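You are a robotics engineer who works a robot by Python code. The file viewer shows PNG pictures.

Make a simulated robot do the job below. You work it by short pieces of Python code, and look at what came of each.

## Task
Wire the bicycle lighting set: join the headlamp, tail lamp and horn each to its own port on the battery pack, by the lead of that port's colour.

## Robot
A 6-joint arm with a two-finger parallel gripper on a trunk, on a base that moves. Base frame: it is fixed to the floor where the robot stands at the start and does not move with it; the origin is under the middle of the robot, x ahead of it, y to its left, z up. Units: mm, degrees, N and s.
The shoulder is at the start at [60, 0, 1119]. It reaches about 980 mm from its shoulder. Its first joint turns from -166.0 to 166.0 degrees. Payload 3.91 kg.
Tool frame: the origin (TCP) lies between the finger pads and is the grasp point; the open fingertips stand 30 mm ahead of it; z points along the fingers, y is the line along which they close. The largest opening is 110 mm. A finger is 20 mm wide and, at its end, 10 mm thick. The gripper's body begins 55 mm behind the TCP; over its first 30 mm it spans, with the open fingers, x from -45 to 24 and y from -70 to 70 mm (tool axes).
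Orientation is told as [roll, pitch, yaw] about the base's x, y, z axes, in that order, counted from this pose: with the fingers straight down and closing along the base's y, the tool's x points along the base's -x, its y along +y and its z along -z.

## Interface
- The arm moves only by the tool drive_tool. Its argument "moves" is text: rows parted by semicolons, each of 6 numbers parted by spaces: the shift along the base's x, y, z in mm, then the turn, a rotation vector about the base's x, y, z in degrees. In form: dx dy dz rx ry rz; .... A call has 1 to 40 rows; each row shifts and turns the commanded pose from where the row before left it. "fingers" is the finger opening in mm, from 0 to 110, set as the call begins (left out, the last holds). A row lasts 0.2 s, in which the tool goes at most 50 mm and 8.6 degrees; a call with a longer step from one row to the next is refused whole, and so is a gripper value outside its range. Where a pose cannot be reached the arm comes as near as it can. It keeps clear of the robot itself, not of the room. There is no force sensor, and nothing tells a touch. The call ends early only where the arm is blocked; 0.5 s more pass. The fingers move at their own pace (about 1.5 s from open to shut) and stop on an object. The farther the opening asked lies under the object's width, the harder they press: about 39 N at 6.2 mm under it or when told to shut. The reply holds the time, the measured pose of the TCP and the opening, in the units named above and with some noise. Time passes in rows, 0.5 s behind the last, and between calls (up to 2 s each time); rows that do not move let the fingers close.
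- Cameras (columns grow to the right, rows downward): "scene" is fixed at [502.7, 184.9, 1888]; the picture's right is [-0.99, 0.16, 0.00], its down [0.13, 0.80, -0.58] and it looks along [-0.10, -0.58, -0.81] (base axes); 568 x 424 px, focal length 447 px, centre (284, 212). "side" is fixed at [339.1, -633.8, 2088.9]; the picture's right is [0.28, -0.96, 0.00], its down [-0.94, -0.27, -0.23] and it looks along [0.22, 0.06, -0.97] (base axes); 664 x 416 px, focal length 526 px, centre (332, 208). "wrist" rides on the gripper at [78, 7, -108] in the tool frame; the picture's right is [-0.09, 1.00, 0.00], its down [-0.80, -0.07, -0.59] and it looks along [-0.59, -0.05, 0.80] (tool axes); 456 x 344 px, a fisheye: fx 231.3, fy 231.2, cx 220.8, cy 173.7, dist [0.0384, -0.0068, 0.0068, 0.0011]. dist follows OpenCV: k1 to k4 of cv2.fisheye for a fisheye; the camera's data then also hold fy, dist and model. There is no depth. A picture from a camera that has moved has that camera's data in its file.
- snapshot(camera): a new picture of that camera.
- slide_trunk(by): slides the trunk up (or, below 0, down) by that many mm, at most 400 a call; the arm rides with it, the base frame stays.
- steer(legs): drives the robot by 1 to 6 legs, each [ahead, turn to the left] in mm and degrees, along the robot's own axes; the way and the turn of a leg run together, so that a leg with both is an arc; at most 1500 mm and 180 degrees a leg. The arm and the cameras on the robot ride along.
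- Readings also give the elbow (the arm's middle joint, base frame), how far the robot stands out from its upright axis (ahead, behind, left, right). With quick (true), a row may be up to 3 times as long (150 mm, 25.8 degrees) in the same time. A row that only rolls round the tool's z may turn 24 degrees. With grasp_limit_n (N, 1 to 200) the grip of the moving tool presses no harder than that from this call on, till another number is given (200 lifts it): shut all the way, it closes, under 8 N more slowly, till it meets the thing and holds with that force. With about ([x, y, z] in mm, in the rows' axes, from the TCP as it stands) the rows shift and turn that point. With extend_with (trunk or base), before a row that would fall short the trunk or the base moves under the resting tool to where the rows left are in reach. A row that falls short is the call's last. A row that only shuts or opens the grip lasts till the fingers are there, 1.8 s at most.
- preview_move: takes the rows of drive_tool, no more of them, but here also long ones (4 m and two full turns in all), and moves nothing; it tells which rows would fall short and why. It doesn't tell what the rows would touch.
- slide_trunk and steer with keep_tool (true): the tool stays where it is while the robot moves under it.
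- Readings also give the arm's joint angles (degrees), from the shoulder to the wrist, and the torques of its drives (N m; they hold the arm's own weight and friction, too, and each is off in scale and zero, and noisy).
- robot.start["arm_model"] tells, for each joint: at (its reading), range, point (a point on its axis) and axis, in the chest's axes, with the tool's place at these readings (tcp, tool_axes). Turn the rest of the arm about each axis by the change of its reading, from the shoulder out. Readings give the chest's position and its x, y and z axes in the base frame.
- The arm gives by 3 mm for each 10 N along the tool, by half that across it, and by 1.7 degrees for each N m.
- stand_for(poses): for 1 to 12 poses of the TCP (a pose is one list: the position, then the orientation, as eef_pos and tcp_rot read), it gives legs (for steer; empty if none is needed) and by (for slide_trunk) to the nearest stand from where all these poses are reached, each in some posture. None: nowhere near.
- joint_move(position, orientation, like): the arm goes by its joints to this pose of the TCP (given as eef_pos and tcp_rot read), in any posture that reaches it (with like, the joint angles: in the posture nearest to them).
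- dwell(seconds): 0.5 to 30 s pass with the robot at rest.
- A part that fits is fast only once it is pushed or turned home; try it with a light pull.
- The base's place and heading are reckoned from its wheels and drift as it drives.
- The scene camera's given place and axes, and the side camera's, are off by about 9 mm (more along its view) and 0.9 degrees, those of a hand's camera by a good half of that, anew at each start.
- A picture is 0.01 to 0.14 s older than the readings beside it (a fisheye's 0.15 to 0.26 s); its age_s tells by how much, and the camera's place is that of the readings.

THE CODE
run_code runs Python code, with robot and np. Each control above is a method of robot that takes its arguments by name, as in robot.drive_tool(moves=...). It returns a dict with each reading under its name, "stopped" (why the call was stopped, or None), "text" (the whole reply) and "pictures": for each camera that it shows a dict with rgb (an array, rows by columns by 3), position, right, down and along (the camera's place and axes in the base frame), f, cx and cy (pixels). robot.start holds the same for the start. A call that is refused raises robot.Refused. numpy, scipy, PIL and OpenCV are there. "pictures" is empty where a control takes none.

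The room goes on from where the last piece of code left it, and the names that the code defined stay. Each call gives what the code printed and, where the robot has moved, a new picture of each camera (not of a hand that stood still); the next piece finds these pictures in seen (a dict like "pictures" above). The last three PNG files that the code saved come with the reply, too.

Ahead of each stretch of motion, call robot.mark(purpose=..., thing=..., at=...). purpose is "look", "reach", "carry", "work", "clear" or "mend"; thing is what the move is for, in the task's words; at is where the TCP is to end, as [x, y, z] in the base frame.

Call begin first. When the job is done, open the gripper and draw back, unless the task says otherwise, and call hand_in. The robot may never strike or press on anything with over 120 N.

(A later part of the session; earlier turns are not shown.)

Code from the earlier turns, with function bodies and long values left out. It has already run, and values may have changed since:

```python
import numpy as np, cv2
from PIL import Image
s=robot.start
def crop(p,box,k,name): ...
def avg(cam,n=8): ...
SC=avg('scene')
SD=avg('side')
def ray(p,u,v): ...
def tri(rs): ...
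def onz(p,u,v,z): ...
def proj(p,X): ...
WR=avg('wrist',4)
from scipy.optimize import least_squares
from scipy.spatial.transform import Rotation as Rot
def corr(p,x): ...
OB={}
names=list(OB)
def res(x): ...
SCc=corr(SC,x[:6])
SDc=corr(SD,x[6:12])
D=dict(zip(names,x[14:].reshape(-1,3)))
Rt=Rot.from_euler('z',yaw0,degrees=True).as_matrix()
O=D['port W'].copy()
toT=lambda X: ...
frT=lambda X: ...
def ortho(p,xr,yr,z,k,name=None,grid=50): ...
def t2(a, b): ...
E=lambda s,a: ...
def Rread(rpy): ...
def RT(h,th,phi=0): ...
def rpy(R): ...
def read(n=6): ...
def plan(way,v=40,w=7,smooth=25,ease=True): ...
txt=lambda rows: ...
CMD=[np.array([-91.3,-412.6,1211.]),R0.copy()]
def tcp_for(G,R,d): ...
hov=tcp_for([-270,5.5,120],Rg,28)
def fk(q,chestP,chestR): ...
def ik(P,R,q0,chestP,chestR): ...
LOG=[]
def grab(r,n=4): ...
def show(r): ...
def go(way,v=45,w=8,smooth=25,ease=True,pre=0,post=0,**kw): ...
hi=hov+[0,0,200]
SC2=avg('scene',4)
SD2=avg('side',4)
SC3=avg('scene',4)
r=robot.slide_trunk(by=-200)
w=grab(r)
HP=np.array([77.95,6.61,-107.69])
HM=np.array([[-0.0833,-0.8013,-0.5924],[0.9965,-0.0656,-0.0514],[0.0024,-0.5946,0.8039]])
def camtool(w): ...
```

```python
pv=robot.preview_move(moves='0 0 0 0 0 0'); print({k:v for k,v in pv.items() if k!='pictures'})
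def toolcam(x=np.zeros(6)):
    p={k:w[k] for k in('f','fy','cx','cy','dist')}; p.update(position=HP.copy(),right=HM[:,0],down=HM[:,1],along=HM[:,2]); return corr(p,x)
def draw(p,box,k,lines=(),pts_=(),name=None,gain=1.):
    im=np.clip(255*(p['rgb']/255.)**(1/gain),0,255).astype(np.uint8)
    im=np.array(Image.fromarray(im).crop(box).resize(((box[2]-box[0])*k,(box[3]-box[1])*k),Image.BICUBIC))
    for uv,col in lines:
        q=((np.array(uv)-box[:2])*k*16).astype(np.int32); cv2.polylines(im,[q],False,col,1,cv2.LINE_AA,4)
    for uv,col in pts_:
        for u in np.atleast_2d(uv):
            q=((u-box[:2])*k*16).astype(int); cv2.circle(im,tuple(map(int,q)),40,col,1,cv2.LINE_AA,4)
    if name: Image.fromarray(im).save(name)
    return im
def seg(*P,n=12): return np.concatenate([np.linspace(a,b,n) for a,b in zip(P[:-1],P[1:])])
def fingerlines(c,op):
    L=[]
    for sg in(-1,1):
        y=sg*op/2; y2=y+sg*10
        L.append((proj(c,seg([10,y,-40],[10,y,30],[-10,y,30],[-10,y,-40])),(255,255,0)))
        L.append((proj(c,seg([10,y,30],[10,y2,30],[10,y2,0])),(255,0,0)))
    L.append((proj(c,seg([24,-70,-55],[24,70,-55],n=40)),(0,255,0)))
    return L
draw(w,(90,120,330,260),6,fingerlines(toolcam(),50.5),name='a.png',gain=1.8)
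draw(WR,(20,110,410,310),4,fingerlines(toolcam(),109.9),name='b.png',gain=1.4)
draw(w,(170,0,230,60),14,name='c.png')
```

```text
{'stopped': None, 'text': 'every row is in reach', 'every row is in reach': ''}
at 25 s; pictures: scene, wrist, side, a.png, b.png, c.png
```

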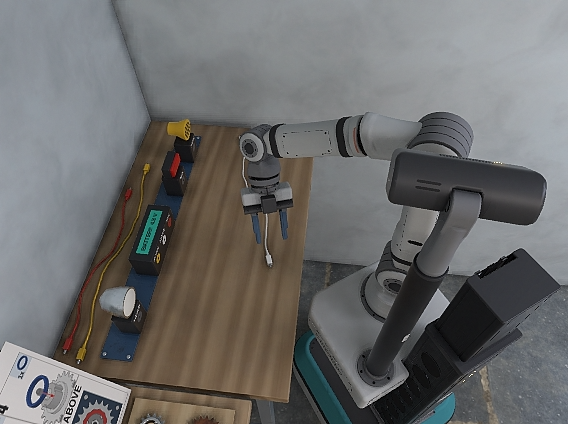

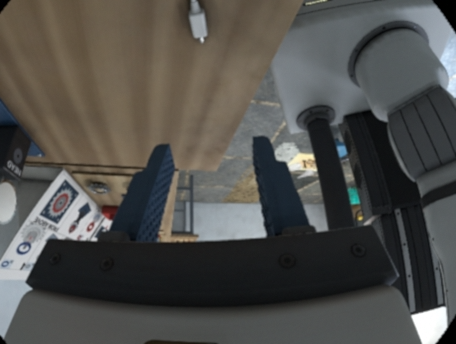

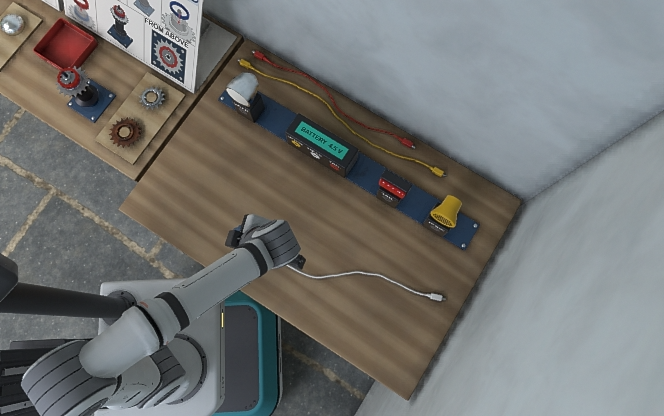

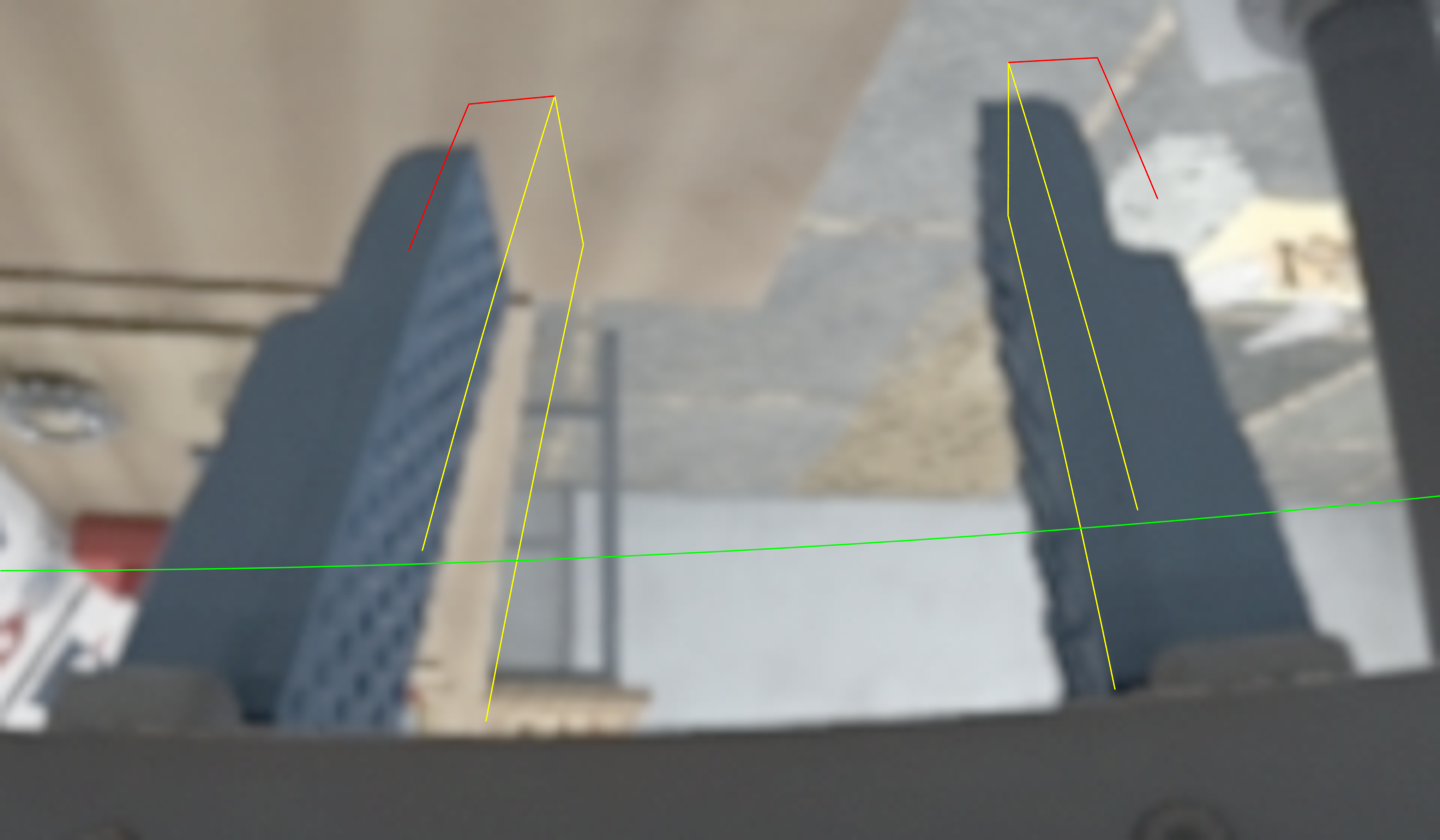

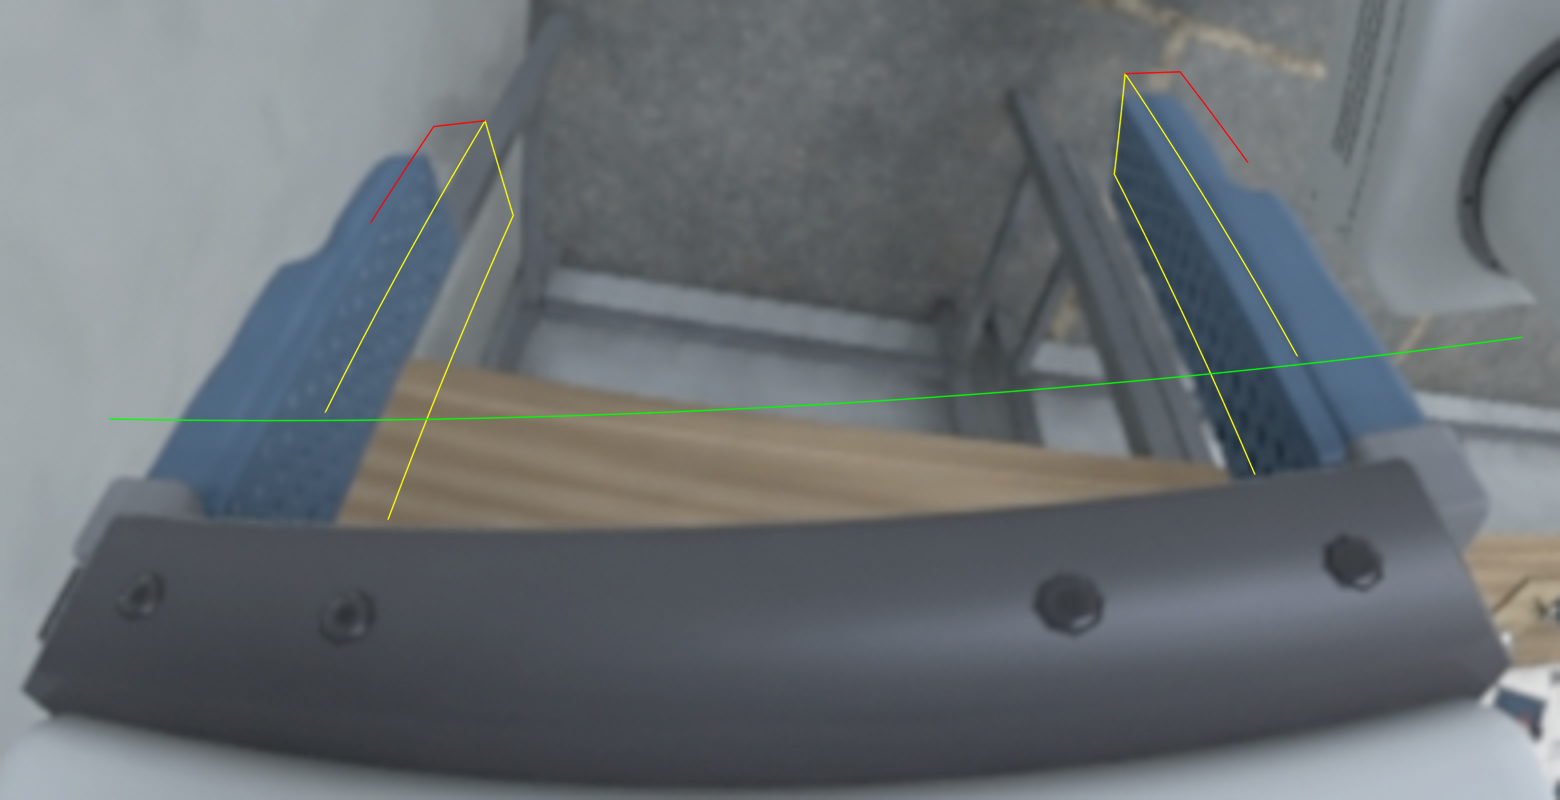

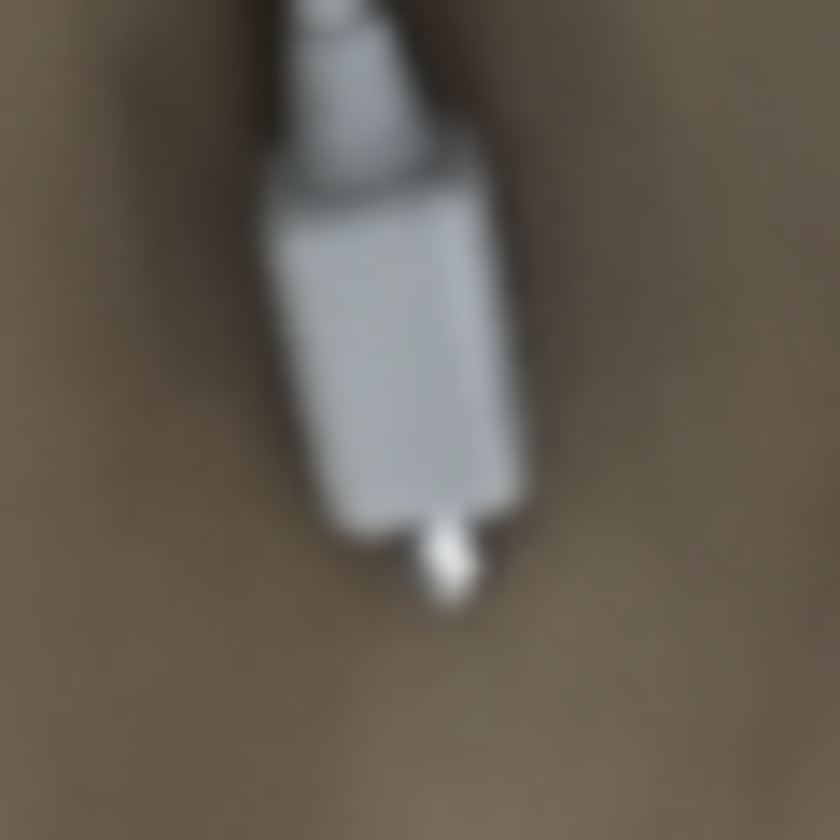

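```python
WR.update(P=np.array(s['eef_pos']),R=Rread(s['tcp_rot']),op=109.9)
camM=lambda w:np.array([w['right'],w['down'],w['along']]).T
for q in [WR]+LOG: print(q['R'].T@(q['position']-q['P']),np.round(q['R'].T@camM(q),4)[:,0].tolist(),np.round(q['R'].T@camM(q),4)[:,2].tolist())
HM=Rot.from_matrix([q['R'].T@camM(q) for q in [WR]+LOG]).mean().as_matrix(); HP=np.array([78,7,-108.])
A=lambda x,y:(90+x/6,120+y/6); B=lambda x,y:(20+x/4,110+y/4)
FP=[(50.5,-1,10,A(475,146)),(50.5,-1,-10,A(513,295)),(50.5,1,10,A(982,102)),(50.5,1,-10,A(978,255)),(109.9,-1,10,B(428,155)),(109.9,-1,-10,B(460,240)),(109.9,1,10,B(1122,97)),(109.9,1,-10,B(1112,190))]
FL=[(50.5,-1,10,A(275,730)),(50.5,-1,-10,A(400,725)),(50.5,1,10,A(1115,690)),(50.5,1,-10,A(1062,705)),(109.9,-1,-10,B(335,522)),(109.9,1,10,B(1315,465)),(109.9,1,-10,B(1230,482))]
def fres(x,g):
    c=toolcam(x); r=[]
    for op,sg,fx,uv in FP: r+=list((proj(c,[fx,sg*(op+g[0])/2,30+g[1]])[0]-uv)/(.7 if fx>0 else 1.5))
    for op,sg,fx,uv in FL:
        o,d=ray(c,*uv); n=np.array([-d[1],d[0]]);n/=np.linalg.norm(n); r.append(n@(np.array([fx,sg*(op+g[0])/2])-o[:2])/.5)
    return np.r_[r,x[:3]/4,x[3:]/.4,g[0]/2,g[1]/.7]
so=least_squares(lambda x:fres(x[:6],x[6:]),np.zeros(8)); print(so.x.round(2).tolist(),so.cost,so.fun); HX=so.x[:6]
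def wc(w,x=None):
    P,R=camtool(w); c=toolcam(HX if x is None else x); q=dict(w); q['position']=P+R@c['position']
    for k in('right','down','along'): q[k]=R@c[k]
    return q
c=wc(w); C=lambda x,y:(170+x/14,y/14)
for uv in [C(265,228),C(485,180),C(343,545),C(530,500)]: print(toT(onz(c,*uv,O[2]+13)))
print(toT(onz(c,*C(455,605),O[2]+8)))
draw(w,(90,120,330,260),6,fingerlines(toolcam(HX),50.5+so.x[6]),name='a.png',gain=1.8)
```

```text
[  77.1    6.6 -108.9] [-0.0884, 0.9961, -0.0011] [-0.592, -0.0517, 0.8043]
[  77.6    5.7 -110.4] [-0.0856, 0.9963, 0.002] [-0.5923, -0.0525, 0.804]
[  77.6    3.9 -109.3] [-0.087, 0.9962, -0.0019] [-0.5917, -0.0501, 0.8046]
[  76.7    4.7 -108.8] [-0.0886, 0.9961, -0.0008] [-0.5928, -0.0521, 0.8036]
[  77.5    5.5 -109.2] [-0.0891, 0.996, 0.0003] [-0.5927, -0.0533, 0.8037]
[-0.4, 5.8, 10.35, 0.22, -0.11, 0.07, 2.99, -0.32] 12.591991438045383 [-0.1 -0.9 -0.2 -0.  -0.2 -0.1  0.6  0.6  0.1 -0.9  0.3  1.5 -1.1  0.1 -0.7  2.1  0.7 -0.1 -0.1 -0.7 -1.1 -0.8  0.3 -0.1  1.5  2.6  0.5 -0.3  0.2
  1.5 -0.5]
[-246.3  -22.9   13. ]
[-258.   -28.1   13. ]
[-254.1   -1.4   13. ]
[-264.7   -6.6   13. ]
[-262.2    5.4    8. ]
at 25 s; pictures: a.png
```

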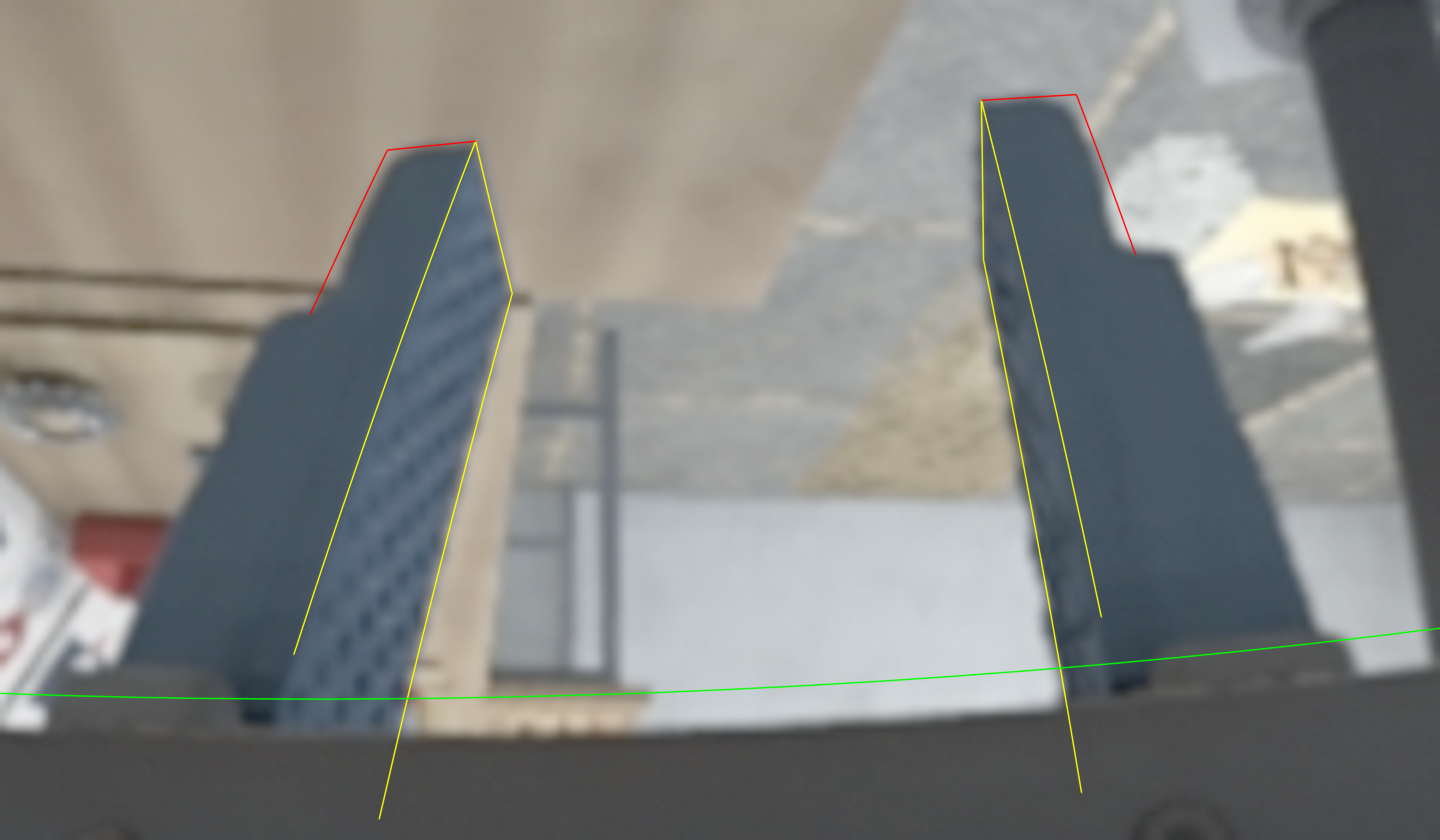

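```python
SC4=avg('scene',4)
CMD[0],CMD[1]=camtool(w)
Rg=RT(108.5,30); P=tcp_for([-256,-14,42],Rg,28)
robot.mark(purpose='reach',thing='white lead',at=list(map(float,P)))
r=go([(P,Rg)],v=35,fingers=36); w=grab(r); P,R=camtool(w); print((P-CMD[0])@Rt,rpy(Rt.T@R))
draw(w,(140,40,280,180),8,name='a.png',gain=1.2)
```

```text
t 26.1 stop None T [-252.5  -27.3   64.3] rpyT [ -0.1 -30.1 108.4] op 36.6 err [-0.9  0.  -1.9] [ 0.1 -0.1 -0.2]
  q [-33.8, 6.9, 0.0, 122.6, 24.4, 72.0, -140.7] tq [-0.25, -10.37, 1.24, -6.81, 0.15, 0.37, 0.17] chest [122.3, -233.4, 920.2]
[ 1.5 -0.2 -1.2] [ -0.1 -30.1 108.2]
at 26 s; pictures: scene, wrist, side, a.png
```

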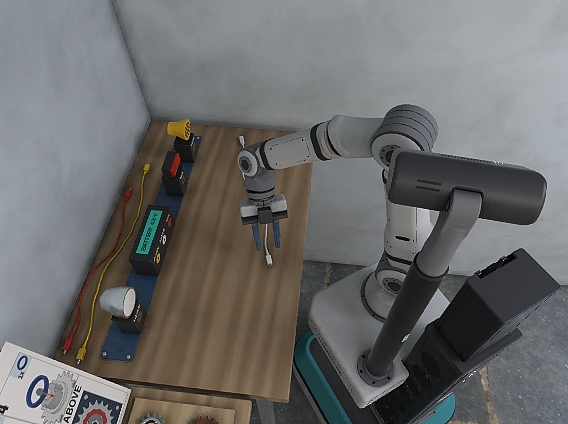

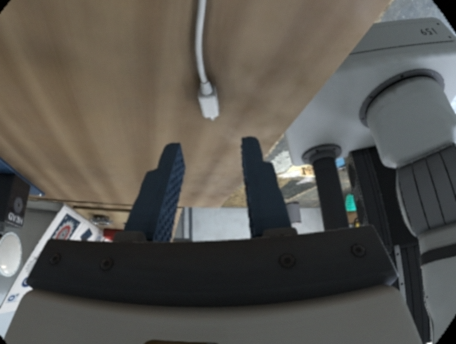

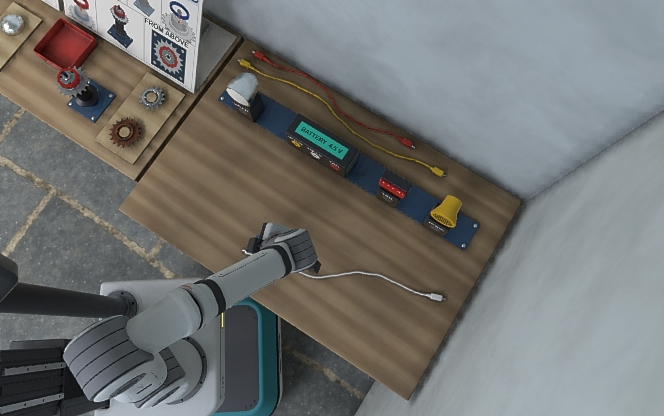

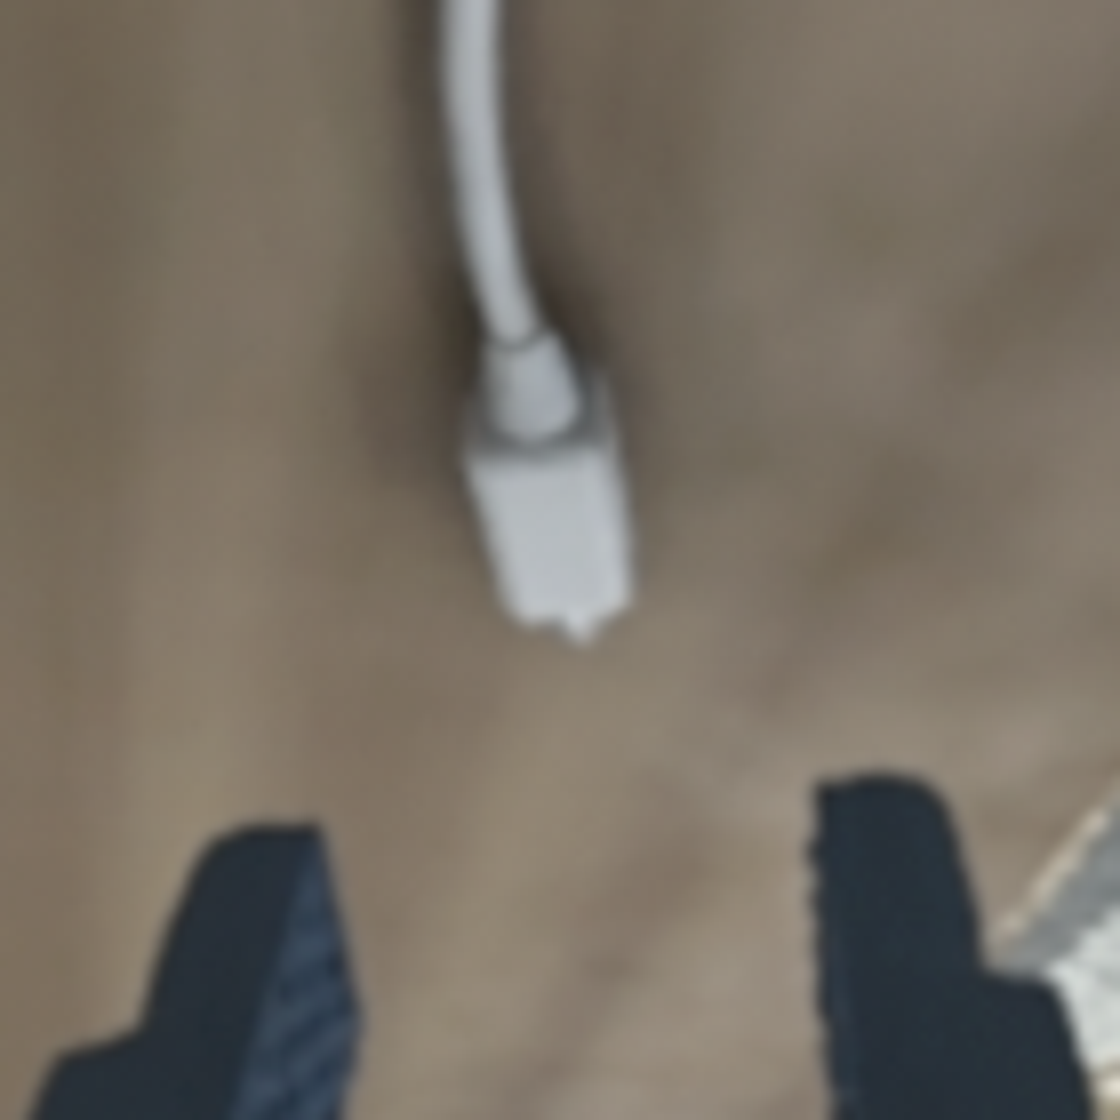

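```python
c1=wc(LOG[3]);c2=wc(LOG[4]); C2=lambda x,y:(140+x/8,40+y/8)
for a,b in [(C(265,228),C2(467,460)),(C(485,180),C2(615,446)),(C(340,548),C2(512,630)),(C(530,503),C2(636,608)),(C(330,35),C2(515,345))]:
    X,e=tri([ray(c1,*a),ray(c2,*b)]); print(toT(X),e)
SC5=avg('scene',4); SD5=avg('side',4)
draw(SC5,(230,180,300,280),10,name='a.png',gain=1.3)
draw(LOG[2],(0,0,230,130),6,name='b.png',gain=1.4)
draw(LOG[3],(0,100,230,230),6,name='c.png',gain=1.4)
```

```text
[-246.2   -9.9  -10.9] [0.6, 0.6]
[-259.2  -16.8   -8.6] [0.7, 0.7]
[-254.8   13.5   -8.9] [0.6, 0.6]
[-267.     7.8   -9.1] [0.6, 0.6]
[-248.3  -23.3  -13.5] [0.5, 0.5]
at 26 s; pictures: a.png, b.png, c.png
```

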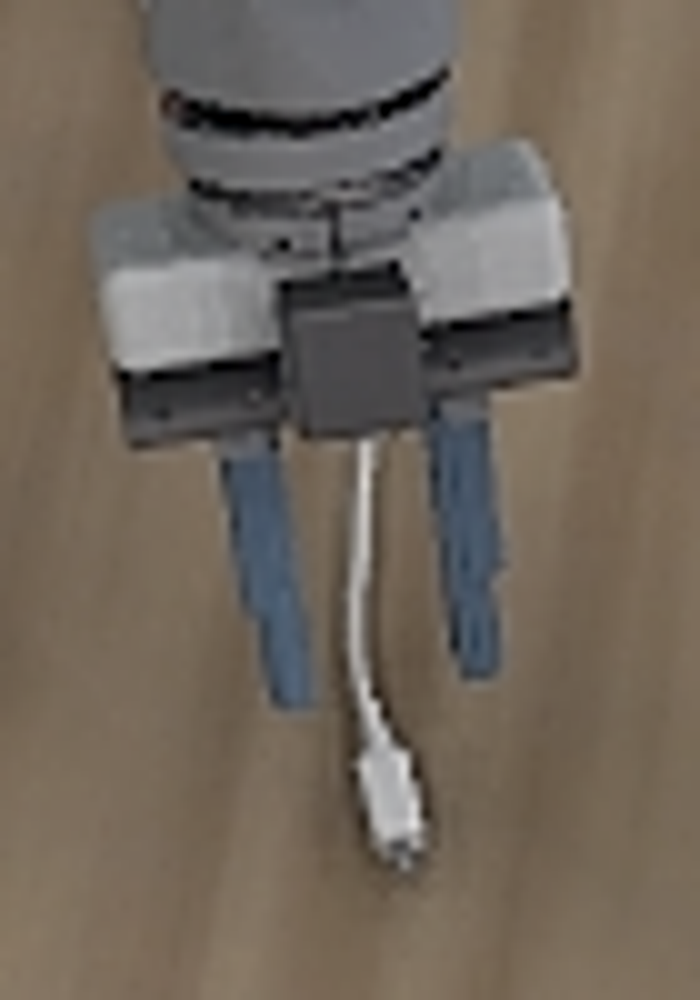

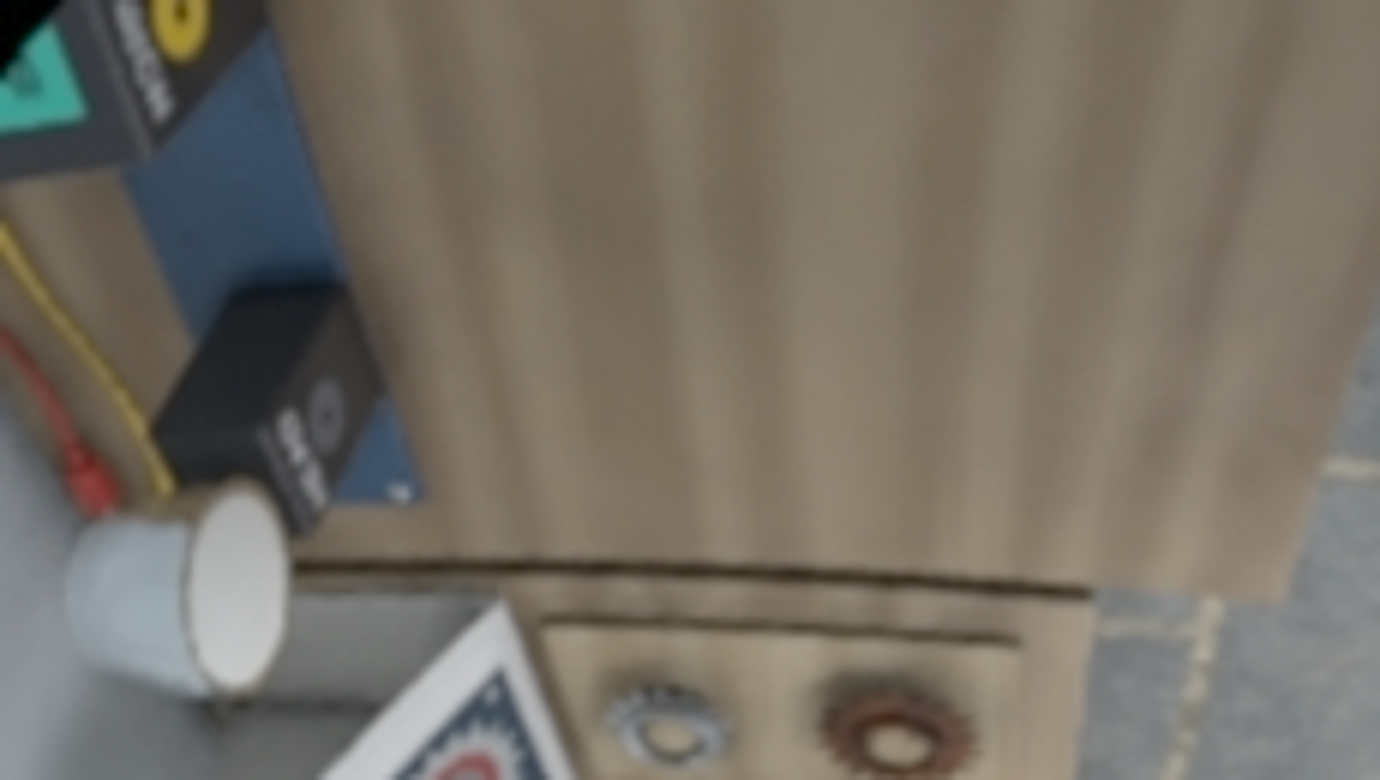

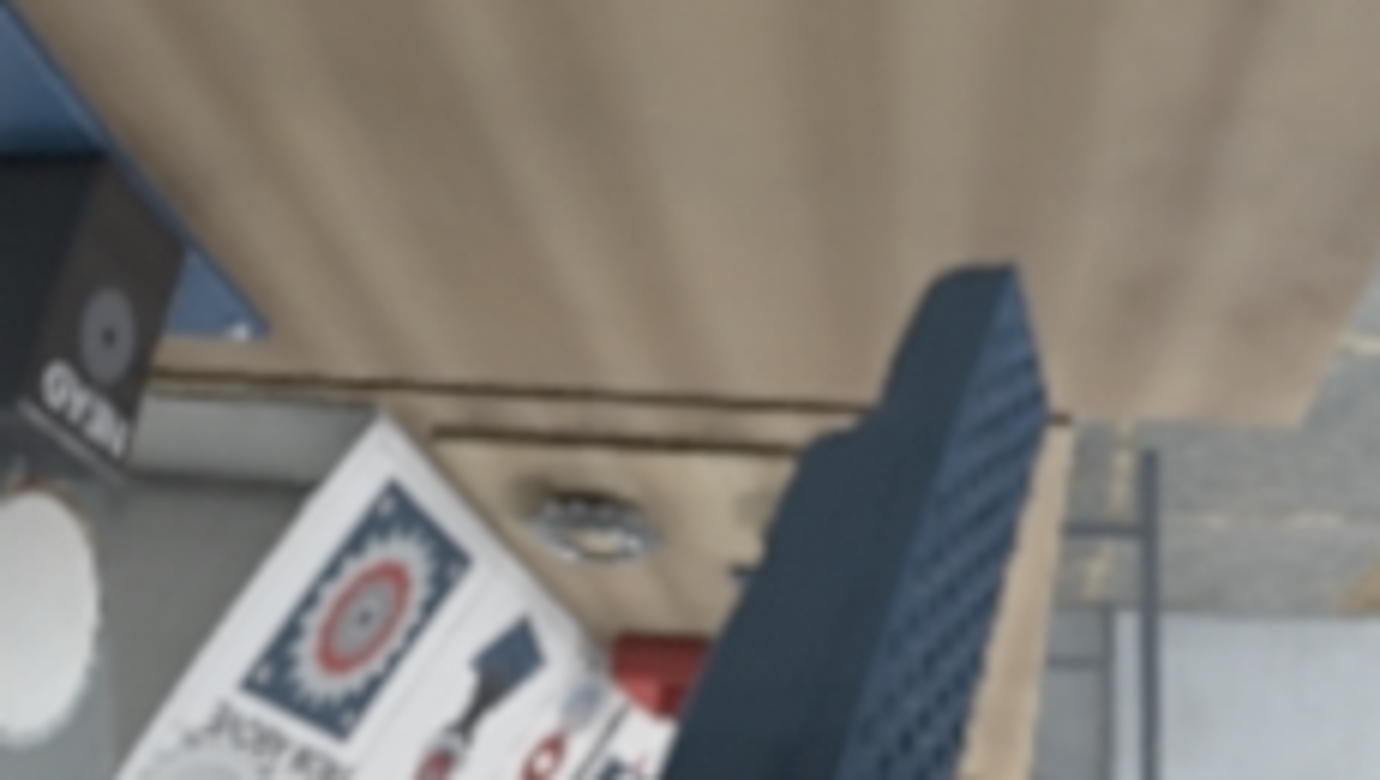

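```python
OBS=[]
for k in names: OBS+= [('SC',k,OB[k][0],.6),('SD',k,OB[k][1],.6)]
D6=lambda x,y:(x/6,y/6); E6=lambda x,y:(x/6,100+y/6)
OBS+=[(2,'port Y',D6(181,17),.5),(2,'headport',D6(326,415),.5),(2,'screw L front',D6(400,493),.7),(2,'tFL',D6(1281,604),.7),(2,'green2',D6(88,120),.7),(2,'red L',D6(92,483),1.),
 (3,'headport',E6(108,336),.5),(3,'screw L front',E6(238,333),.7),(3,'tFL',E6(1300,428),.7)]
for n,a,b in [('wl1',C(265,228),C2(467,460)),('wl2',C(485,180),C2(615,446)),('wl3',C(340,548),C2(512,630)),('wl4',C(530,503),C2(636,608))]: OBS+=[(3,n,a,.5),(4,n,b,.5)]
TOOLOBS=[('SC',4,[-10,-24.5,30],(230+294/10,180+712/10),.7),('SC',4,[-10,24.5,30],(230+478/10,180+680/10),.7)]
groups=[['tBR','tFR','tFL'],['white L','white R','yel L','yel R','red L','red R'],['green1','green2','green3','green4'],['port Y','port W','port R'],['screw L front','screw R front'],['wl1','wl2','wl3','wl4']]
EXTRA=[lambda D:[(D['white L'][2]-D['tBR'][2]-8)/2],lambda D:(np.mean([D['wl%d'%i] for i in(1,2,3,4)],0)-[0,0,5]-D['white L'])/2]
ST={'SC':np.zeros(6),'SD':np.zeros(6),'dr':np.zeros(3),'H':HX.copy(),'g':so.x[6:].copy()}
def fixedcam(p,x,dr):
    q=corr(p,x); Rz=E('z',dr[2]); c0=np.array([130,-240,0.]); q['position']=Rz@(q['position']-c0)+c0+[dr[0],dr[1],0]
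    for k in('right','down','along'): q[k]=Rz@q[k]
    return q
def BA(verbose=True):
    global D,SCc,SDc,HX,VC
    nm=sorted({o[1] for o in OBS}); vs=sorted({o[0] for o in OBS if not isinstance(o[0],str)})
    def cams(x):
        c={'SC':fixedcam(SC,x[:6],x[12:15]),'SD':fixedcam(SD,x[6:12],x[12:15])}
        for i,v in enumerate(vs): c[v]=corr(wc(LOG[v],x[15:21]),x[23+6*i:29+6*i])
        return c
    n0=23+6*len(vs); x0=np.r_[ST['SC'],ST['SD'],ST['dr'],ST['H'],ST['g'],np.zeros(6*len(vs))]; c=cams(x0)
    X0=[D[k] if k in D else tri([ray(c[o[0]],*o[2]) for o in OBS if o[1]==k])[0] for k in nm]
    by={v:[o for o in OBS if o[0]==v] for v in c}
    def f(x):
        c=cams(x); Dd=dict(zip(nm,x[n0:].reshape(-1,3)))
        r=[x[:3]/10,x[3:6]/.6,x[6:9]/10,x[9:12]/.6,x[12:15]/[15,15,1.5],fres(x[15:21],x[21:23]),(x[23:n0].reshape(-1,6)/[.6,.6,.6,.12,.12,.12]).ravel()]
        for v,os_ in by.items(): r.append(((proj(c[v],[Dd[o[1]] for o in os_])-[o[2] for o in os_])/np.array([o[3] for o in os_])[:,None]).ravel())
        for cam,v,X,uv,sg in TOOLOBS:
            P,R=camtool(LOG[v]); r.append((proj(c[cam],P+R@X)[0]-uv)/sg)
        for g in groups: z=np.array([Dd[k][2] for k in g]); r.append((z-z.mean())/.7)
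        for e in EXTRA: r.append(np.ravel(e(Dd)))
        return np.concatenate(r)
    so=least_squares(f,np.r_[x0,np.ravel(X0)],loss='soft_l1',f_scale=2,max_nfev=40); x=so.x
    ST.update(SC=x[:6],SD=x[6:12],dr=x[12:15],H=x[15:21],g=x[21:23]); HX=x[15:21]; VC=cams(x); SCc,SDc=VC['SC'],VC['SD']; D=dict(zip(nm,x[n0:].reshape(-1,3)))
    if verbose:
        print('cost',so.cost,{k:v.round(2).tolist() for k,v in ST.items()}); print(x[23:n0].reshape(-1,6).round(2).tolist())
        for o in OBS:
            e=proj(VC[o[0]],D[o[1]])[0]-o[2]
            if np.linalg.norm(e)>1.3: print('  resid',o[:2],e)
BA()
for k in D: print(k,D[k],toT(D[k]))
```

```text
cost 26.67688666247274 {'SC': [4.16, -2.61, -5.5, 0.25, -0.23, -0.13], 'SD': [-1.75, -0.27, 13.16, 0.14, 0.22, 0.41], 'dr': [5.36, -6.55, 0.29], 'H': [-0.72, 5.72, 10.15, 0.16, 0.07, 0.06], 'g': [2.94, -0.25]}
[[-0.04, -0.25, 0.01, -0.02, 0.01, -0.06], [0.43, -0.07, -0.26, -0.05, -0.03, 0.02], [-0.59, 0.27, 0.27, 0.05, 0.04, 0.06]]
green1 [ 783.7 -428.5  933.5] [62.9 58.2 68.2]
green2 [ 753.9 -419.3  933.5] [31.7 58.7 68.3]
green3 [ 717.8 -546.8  933.4] [ 32.5 -73.8  68.1]
green4 [ 748.5 -555.1  933.5] [ 64.3 -73.2  68.2]
headport [ 777.9 -277.4  899.7] [ 15.3 201.7  34.4]
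hornport [ 630.  -800.8  896.7] [  18.9 -342.2   31.4]
port R [ 707.5 -532.   898.9] [ 18.5 -62.5  33.6]
port W [ 722.6 -479.1  898.8] [18.2 -7.5 33.5]
port Y [ 737.3 -425.4  898.9] [17.5 48.2 33.6]
red L [ 954.2 -253.9  855.8] [178.1 273.3  -9.5]
red R [ 833.3 -683.9  855.6] [ 181.6 -173.3   -9.7]
screw L front [ 813.4 -201.   855.6] [ 28.1 284.9  -9.6]
screw R front [ 621.7 -879.1  855.6] [  32.6 -419.7   -9.7]
tBR [ 772.  -992.2  847.2] [ 208.5 -486.5  -18. ]
tFL [466.4 -52.6 846.9] [-346.5  331.   -18.4]
tFR [ 244.3 -845.4  847.1] [-339.3 -492.4  -18.2]
tailport [ 668.6 -674.6  891.8] [  20.8 -210.3   26.6]
white L [ 459.9 -399.3  855.6] [-256.3   -3.9   -9.6]
white R [ 484.7 -847.5  855.6] [-107.8 -427.5   -9.7]
wl1 [ 467.1 -411.1  858.3] [-246.1  -13.2   -7. ]
wl2 [ 453.2 -412.8  858.8] [-259.   -18.7   -6.5]
wl3 [ 465.6 -385.4  858.7] [-254.7   11.    -6.6]
wl4 [ 452.5 -387.7  858.6] [-266.6    5.2   -6.6]
yel L [ 921.9 -224.5  855.6] [138.8 292.5  -9.7]
yel R [ 781.9 -776.4  855.6] [ 157.9 -276.5   -9.7]
at 26 s; pictures: none, as the robot has not moved
```

```python
v=D['screw L front']-D['screw R front']; yaw0=np.degrees(np.arctan2(v[1],v[0]))-90; print(yaw0)
Rt=E('z',yaw0); O=np.array([722.6,-479.1,846.])
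for k in D: print(k,toT(D[k]),end='; ')
Q=toT([D['wl%d'%i] for i in(1,2,3,4)]); ax=(Q[2]+Q[3]-Q[0]-Q[1])/2; h=np.degrees(np.arctan2(ax[1],ax[0])); print('\n',h,np.linalg.norm(ax))
u=np.array([np.cos(np.radians(h)),np.sin(np.radians(h)),0]); G=Q.mean(0)-1.5*u; G[2]=10.5
Rg=RT(h,30); P=tcp_for(G,Rg,30)
CMD[0],CMD[1]=camtool(w)
robot.mark(purpose='reach',thing='white lead',at=list(map(float,P)))
r=go([(P+[0,0,22],Rg),(P,Rg)],v=22); w=grab(r); P,R=camtool(w); print((P-CMD[0])@Rt,rpy(Rt.T@R))
draw(w,(160,100,270,200),10,name='a.png',gain=1.2)
```

```text
-15.789841179868503
green1 [45.  65.3 87.5]; green2 [13.9 66.1 87.5]; green3 [ 13.8 -66.5  87.4]; green4 [ 45.6 -66.1  87.5]; headport [ -1.6 209.2  53.7]; hornport [  -1.5 -334.8   50.7]; port R [ -0.1 -55.   52.9]; port W [-0.  -0.  52.8]; port Y [-0.4 55.7 52.9]; red L [161.6 279.7   9.8]; red R [ 162.3 -166.9    9.6]; screw L front [ 11.7 292.3   9.6]; screw R front [  11.7 -412.4    9.6]; tBR [ 187.2 -480.3    1.2]; tFL [-362.6  340.7    0.9]; tFR [-360.6 -482.6    1.1]; tailport [   1.2 -202.9   45.8]; white L [-274.5    5.3    9.6]; white R [-128.7 -419.2    9.6]; wl1 [-264.4   -4.1   12.3]; wl2 [-277.3   -9.5   12.8]; wl3 [-272.8   20.2   12.7]; wl4 [-284.8   14.4   12.6]; yel L [122.5 299.2   9.6]; yel R [ 138.  -269.9    9.6]; 
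 108.26928185556793 25.37514074809561
t 27.3 stop None T [-271.8  -10.9   36.5] rpyT [  0.  -30.1 108.5] op 36.6 err [-2.2 -0.5  0. ] [0.1 0.  0.2]
  q [-34.8, 11.0, 0.0, 126.3, 25.9, 64.7, -144.0] tq [1.47, -11.12, 1.39, -5.91, 0.18, 0.36, 0.12] chest [122.1, -233.3, 920.2]
[-0.1 -0.6  1.8] [ -0.2 -30.1 108.5]
at 27 s; pictures: scene, wrist, side, a.png
```

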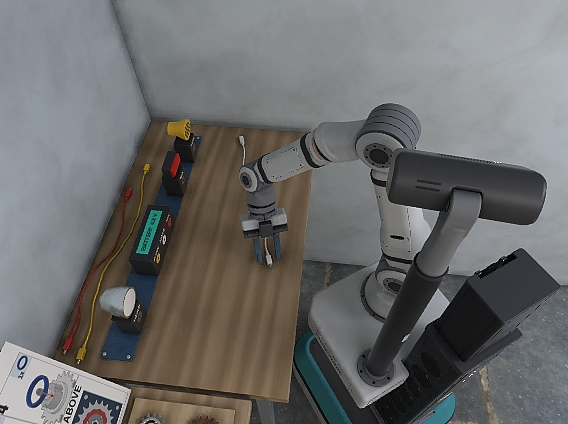

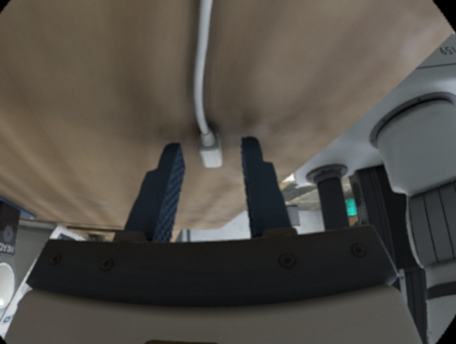

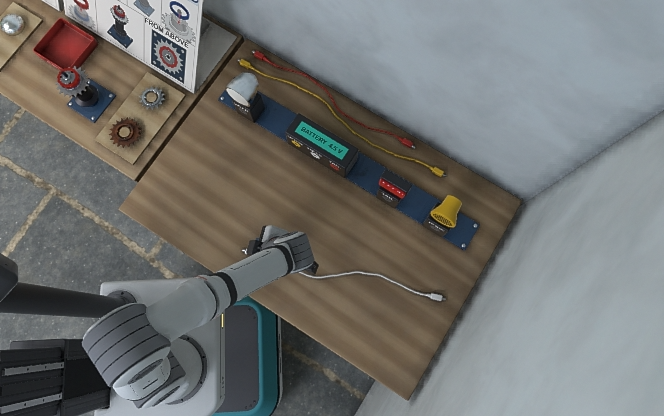

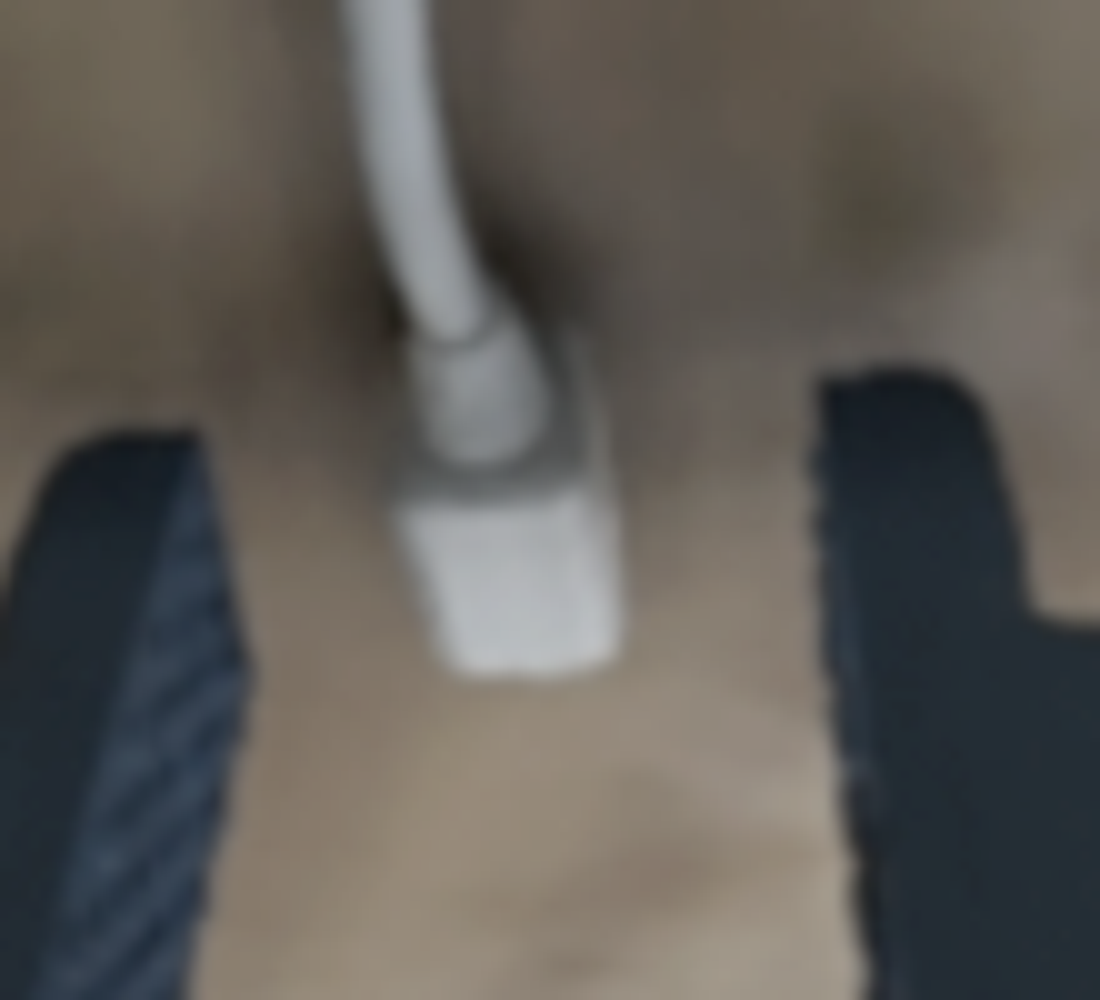

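```python
C3=lambda x,y:(160+x/10,100+y/10)
cs=[wc(LOG[i]) for i in(3,4,5)]
for uvs in [(C(265,228),C2(467,460),C3(397,505)),(C(485,180),C2(612,446),C3(600,487)),(C(340,548),C2(512,630),C3(452,683)),(C(530,503),C2(634,608),C3(622,665)),(C(330,35),C2(515,345),C3(455,345))]:
    rs=[ray(c,*uv) for c,uv in zip(cs,uvs)]
    print([toT(tri([rs[i],rs[j]])[0]) for i,j in((0,1),(0,2),(1,2))],tri(rs)[1])
P,R=camtool(w); print('tips',toT(P+R@[10,0,30]),toT(P+R@[-10,0,30]))
# rear bottom corner, on the rear face plane
def onplane(c,uv,X,n):
    o,d=ray(c,*uv); return o+d*((X-o)@n)/(d@n)
Xr=tri([ray(cs[0],*C(485,180)),ray(cs[2],*C3(600,487))])[0]
print(toT(Xr),toT(onplane(cs[2],C3(582,320),Xr,Rt@u)),toT(onplane(cs[1],C2(603,368),Xr,Rt@u)))
```

```text
[array([-264.5,   -1.4,    8.6]), array([-264.9,   -5.3,   15.8]), array([-262.5,  -15.4,   21.7])] [0.9, 1.9, 1.1]
[array([-277.3,   -8.1,   10.9]), array([-276.8,  -10.9,   16.5]), array([-273.8,  -18.6,   21.2])] [1.3, 1.5, 1.1]
[array([-272.9,   22.1,   10.5]), array([-272.8,   18.4,   16.1]), array([-270.4,    9.4,   20.4])] [0.9, 1.5, 0.9]
[array([-285. ,   16.6,   10.2]), array([-284.1,   12.7,   16.4]), array([-280.6,    3. ,   21.4])] [1.3, 1.6, 1.2]
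[array([-266.7,  -14.7,    6.1]), array([-266.5,  -17.5,   12. ]), array([-264.4,  -25.3,   17.3])] [0.9, 1.4, 0.9]
tips [-271.7   -4.9    7.3] [-277.2   11.5   17.4]
[-276.8  -10.9   16.5] [-275.3  -10.5    4.6] [-275.3  -10.4    3.4]
at 27 s; pictures: none, as the robot has not moved
```

```python
for i,q in enumerate(LOG): q['cmd']=None
LOG[5]['cmd']=(CMD[0].copy(),CMD[1].copy())
P=CMD[0]+[0,0,-3.5]
robot.mark(purpose='reach',thing='white lead',at=list(map(float,P)))
r=robot.drive_tool(moves='0 0 -3.5 0 0 0; 0 0 0 0 0 0',fingers=0); CMD[0]=P; show(r); w=grab(r); w['cmd']=(CMD[0].copy(),CMD[1].copy())
P,R=camtool(w); print((P-CMD[0])@Rt,rpy(Rt.T@R))
draw(w,(160,100,270,200),10,name='a.png',gain=1.2)
```

```text
t 28.0 stop None T [-273.3  -10.6   35.8] rpyT [ -0.1 -30.2 108.9] op 11.9 err [-3.7 -0.2  2.8] [ 0.2 -0.   0.6]
  q [-35.0, 11.2, 0.0, 126.3, 25.7, 64.7, -144.3] tq [0.92, -9.08, 1.42, -4.66, 0.22, -0.21, 0.1] chest [121.9, -233.3, 920.2]
[-1.2 -1.   2.5] [ -0. -30. 109.]
at 28 s; pictures: scene, wrist, side, a.png
```

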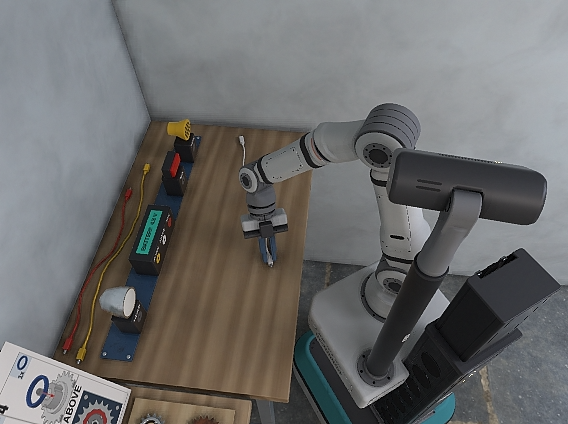

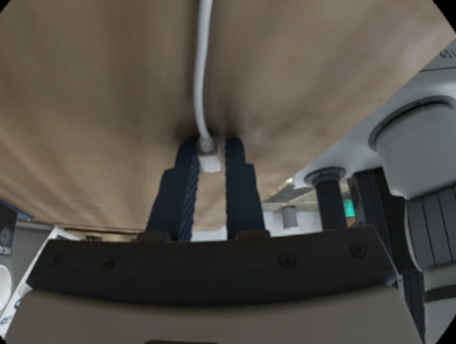

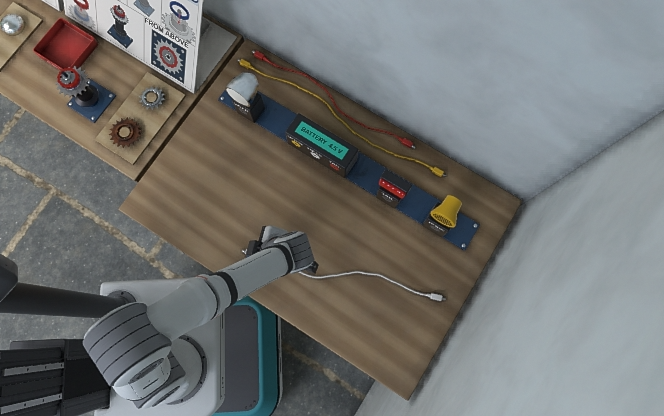

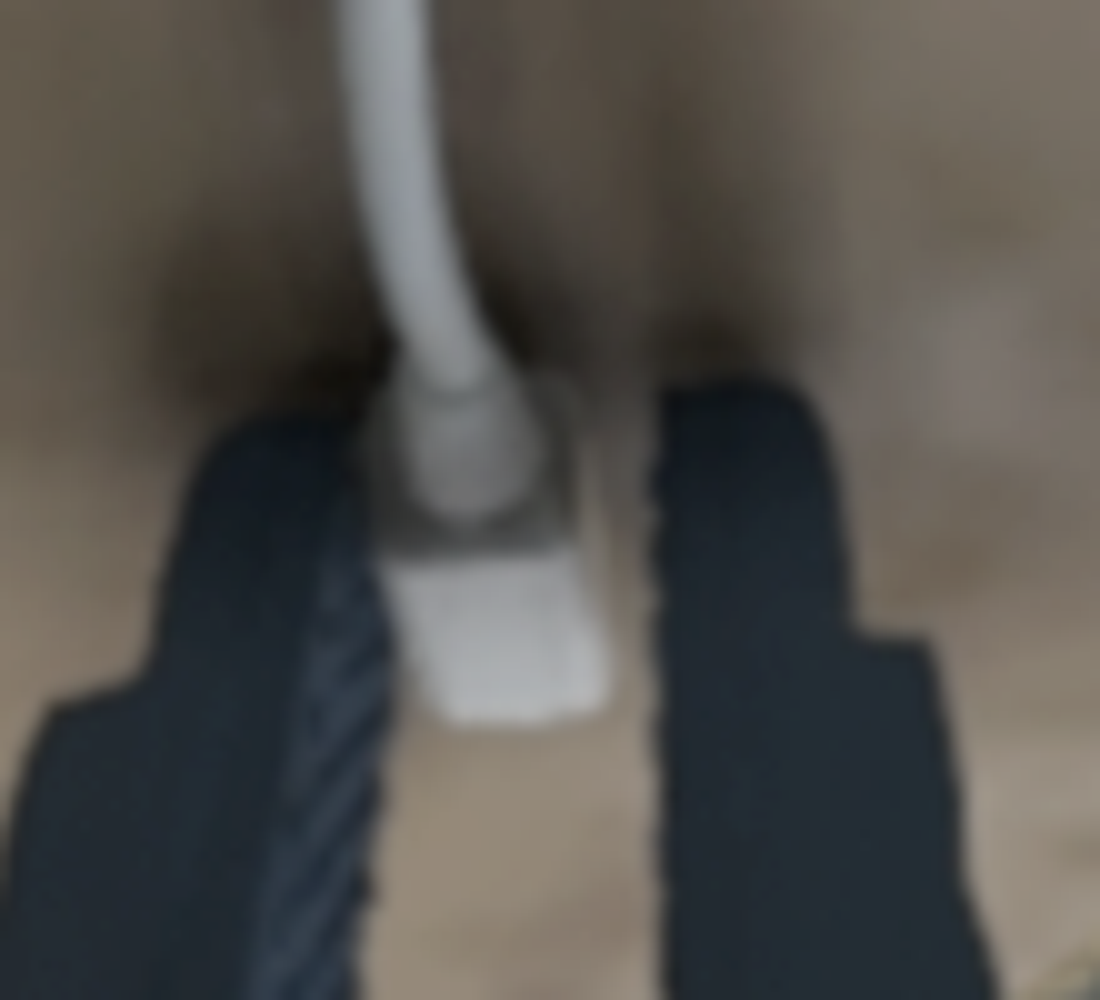

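```python
w=grab(r); print(w['age_s'],toT(camtool(w)[0]),toT(camtool(LOG[-2])[0]))
draw(w,(160,100,270,200),10,fingerlines(toolcam(HX),11.9+3),name='a.png',gain=1.4)
```

```text
0.227 [-270.8  -11.4   35.5] [-270.8  -11.4   35.5]
at 28 s; pictures: a.png
```

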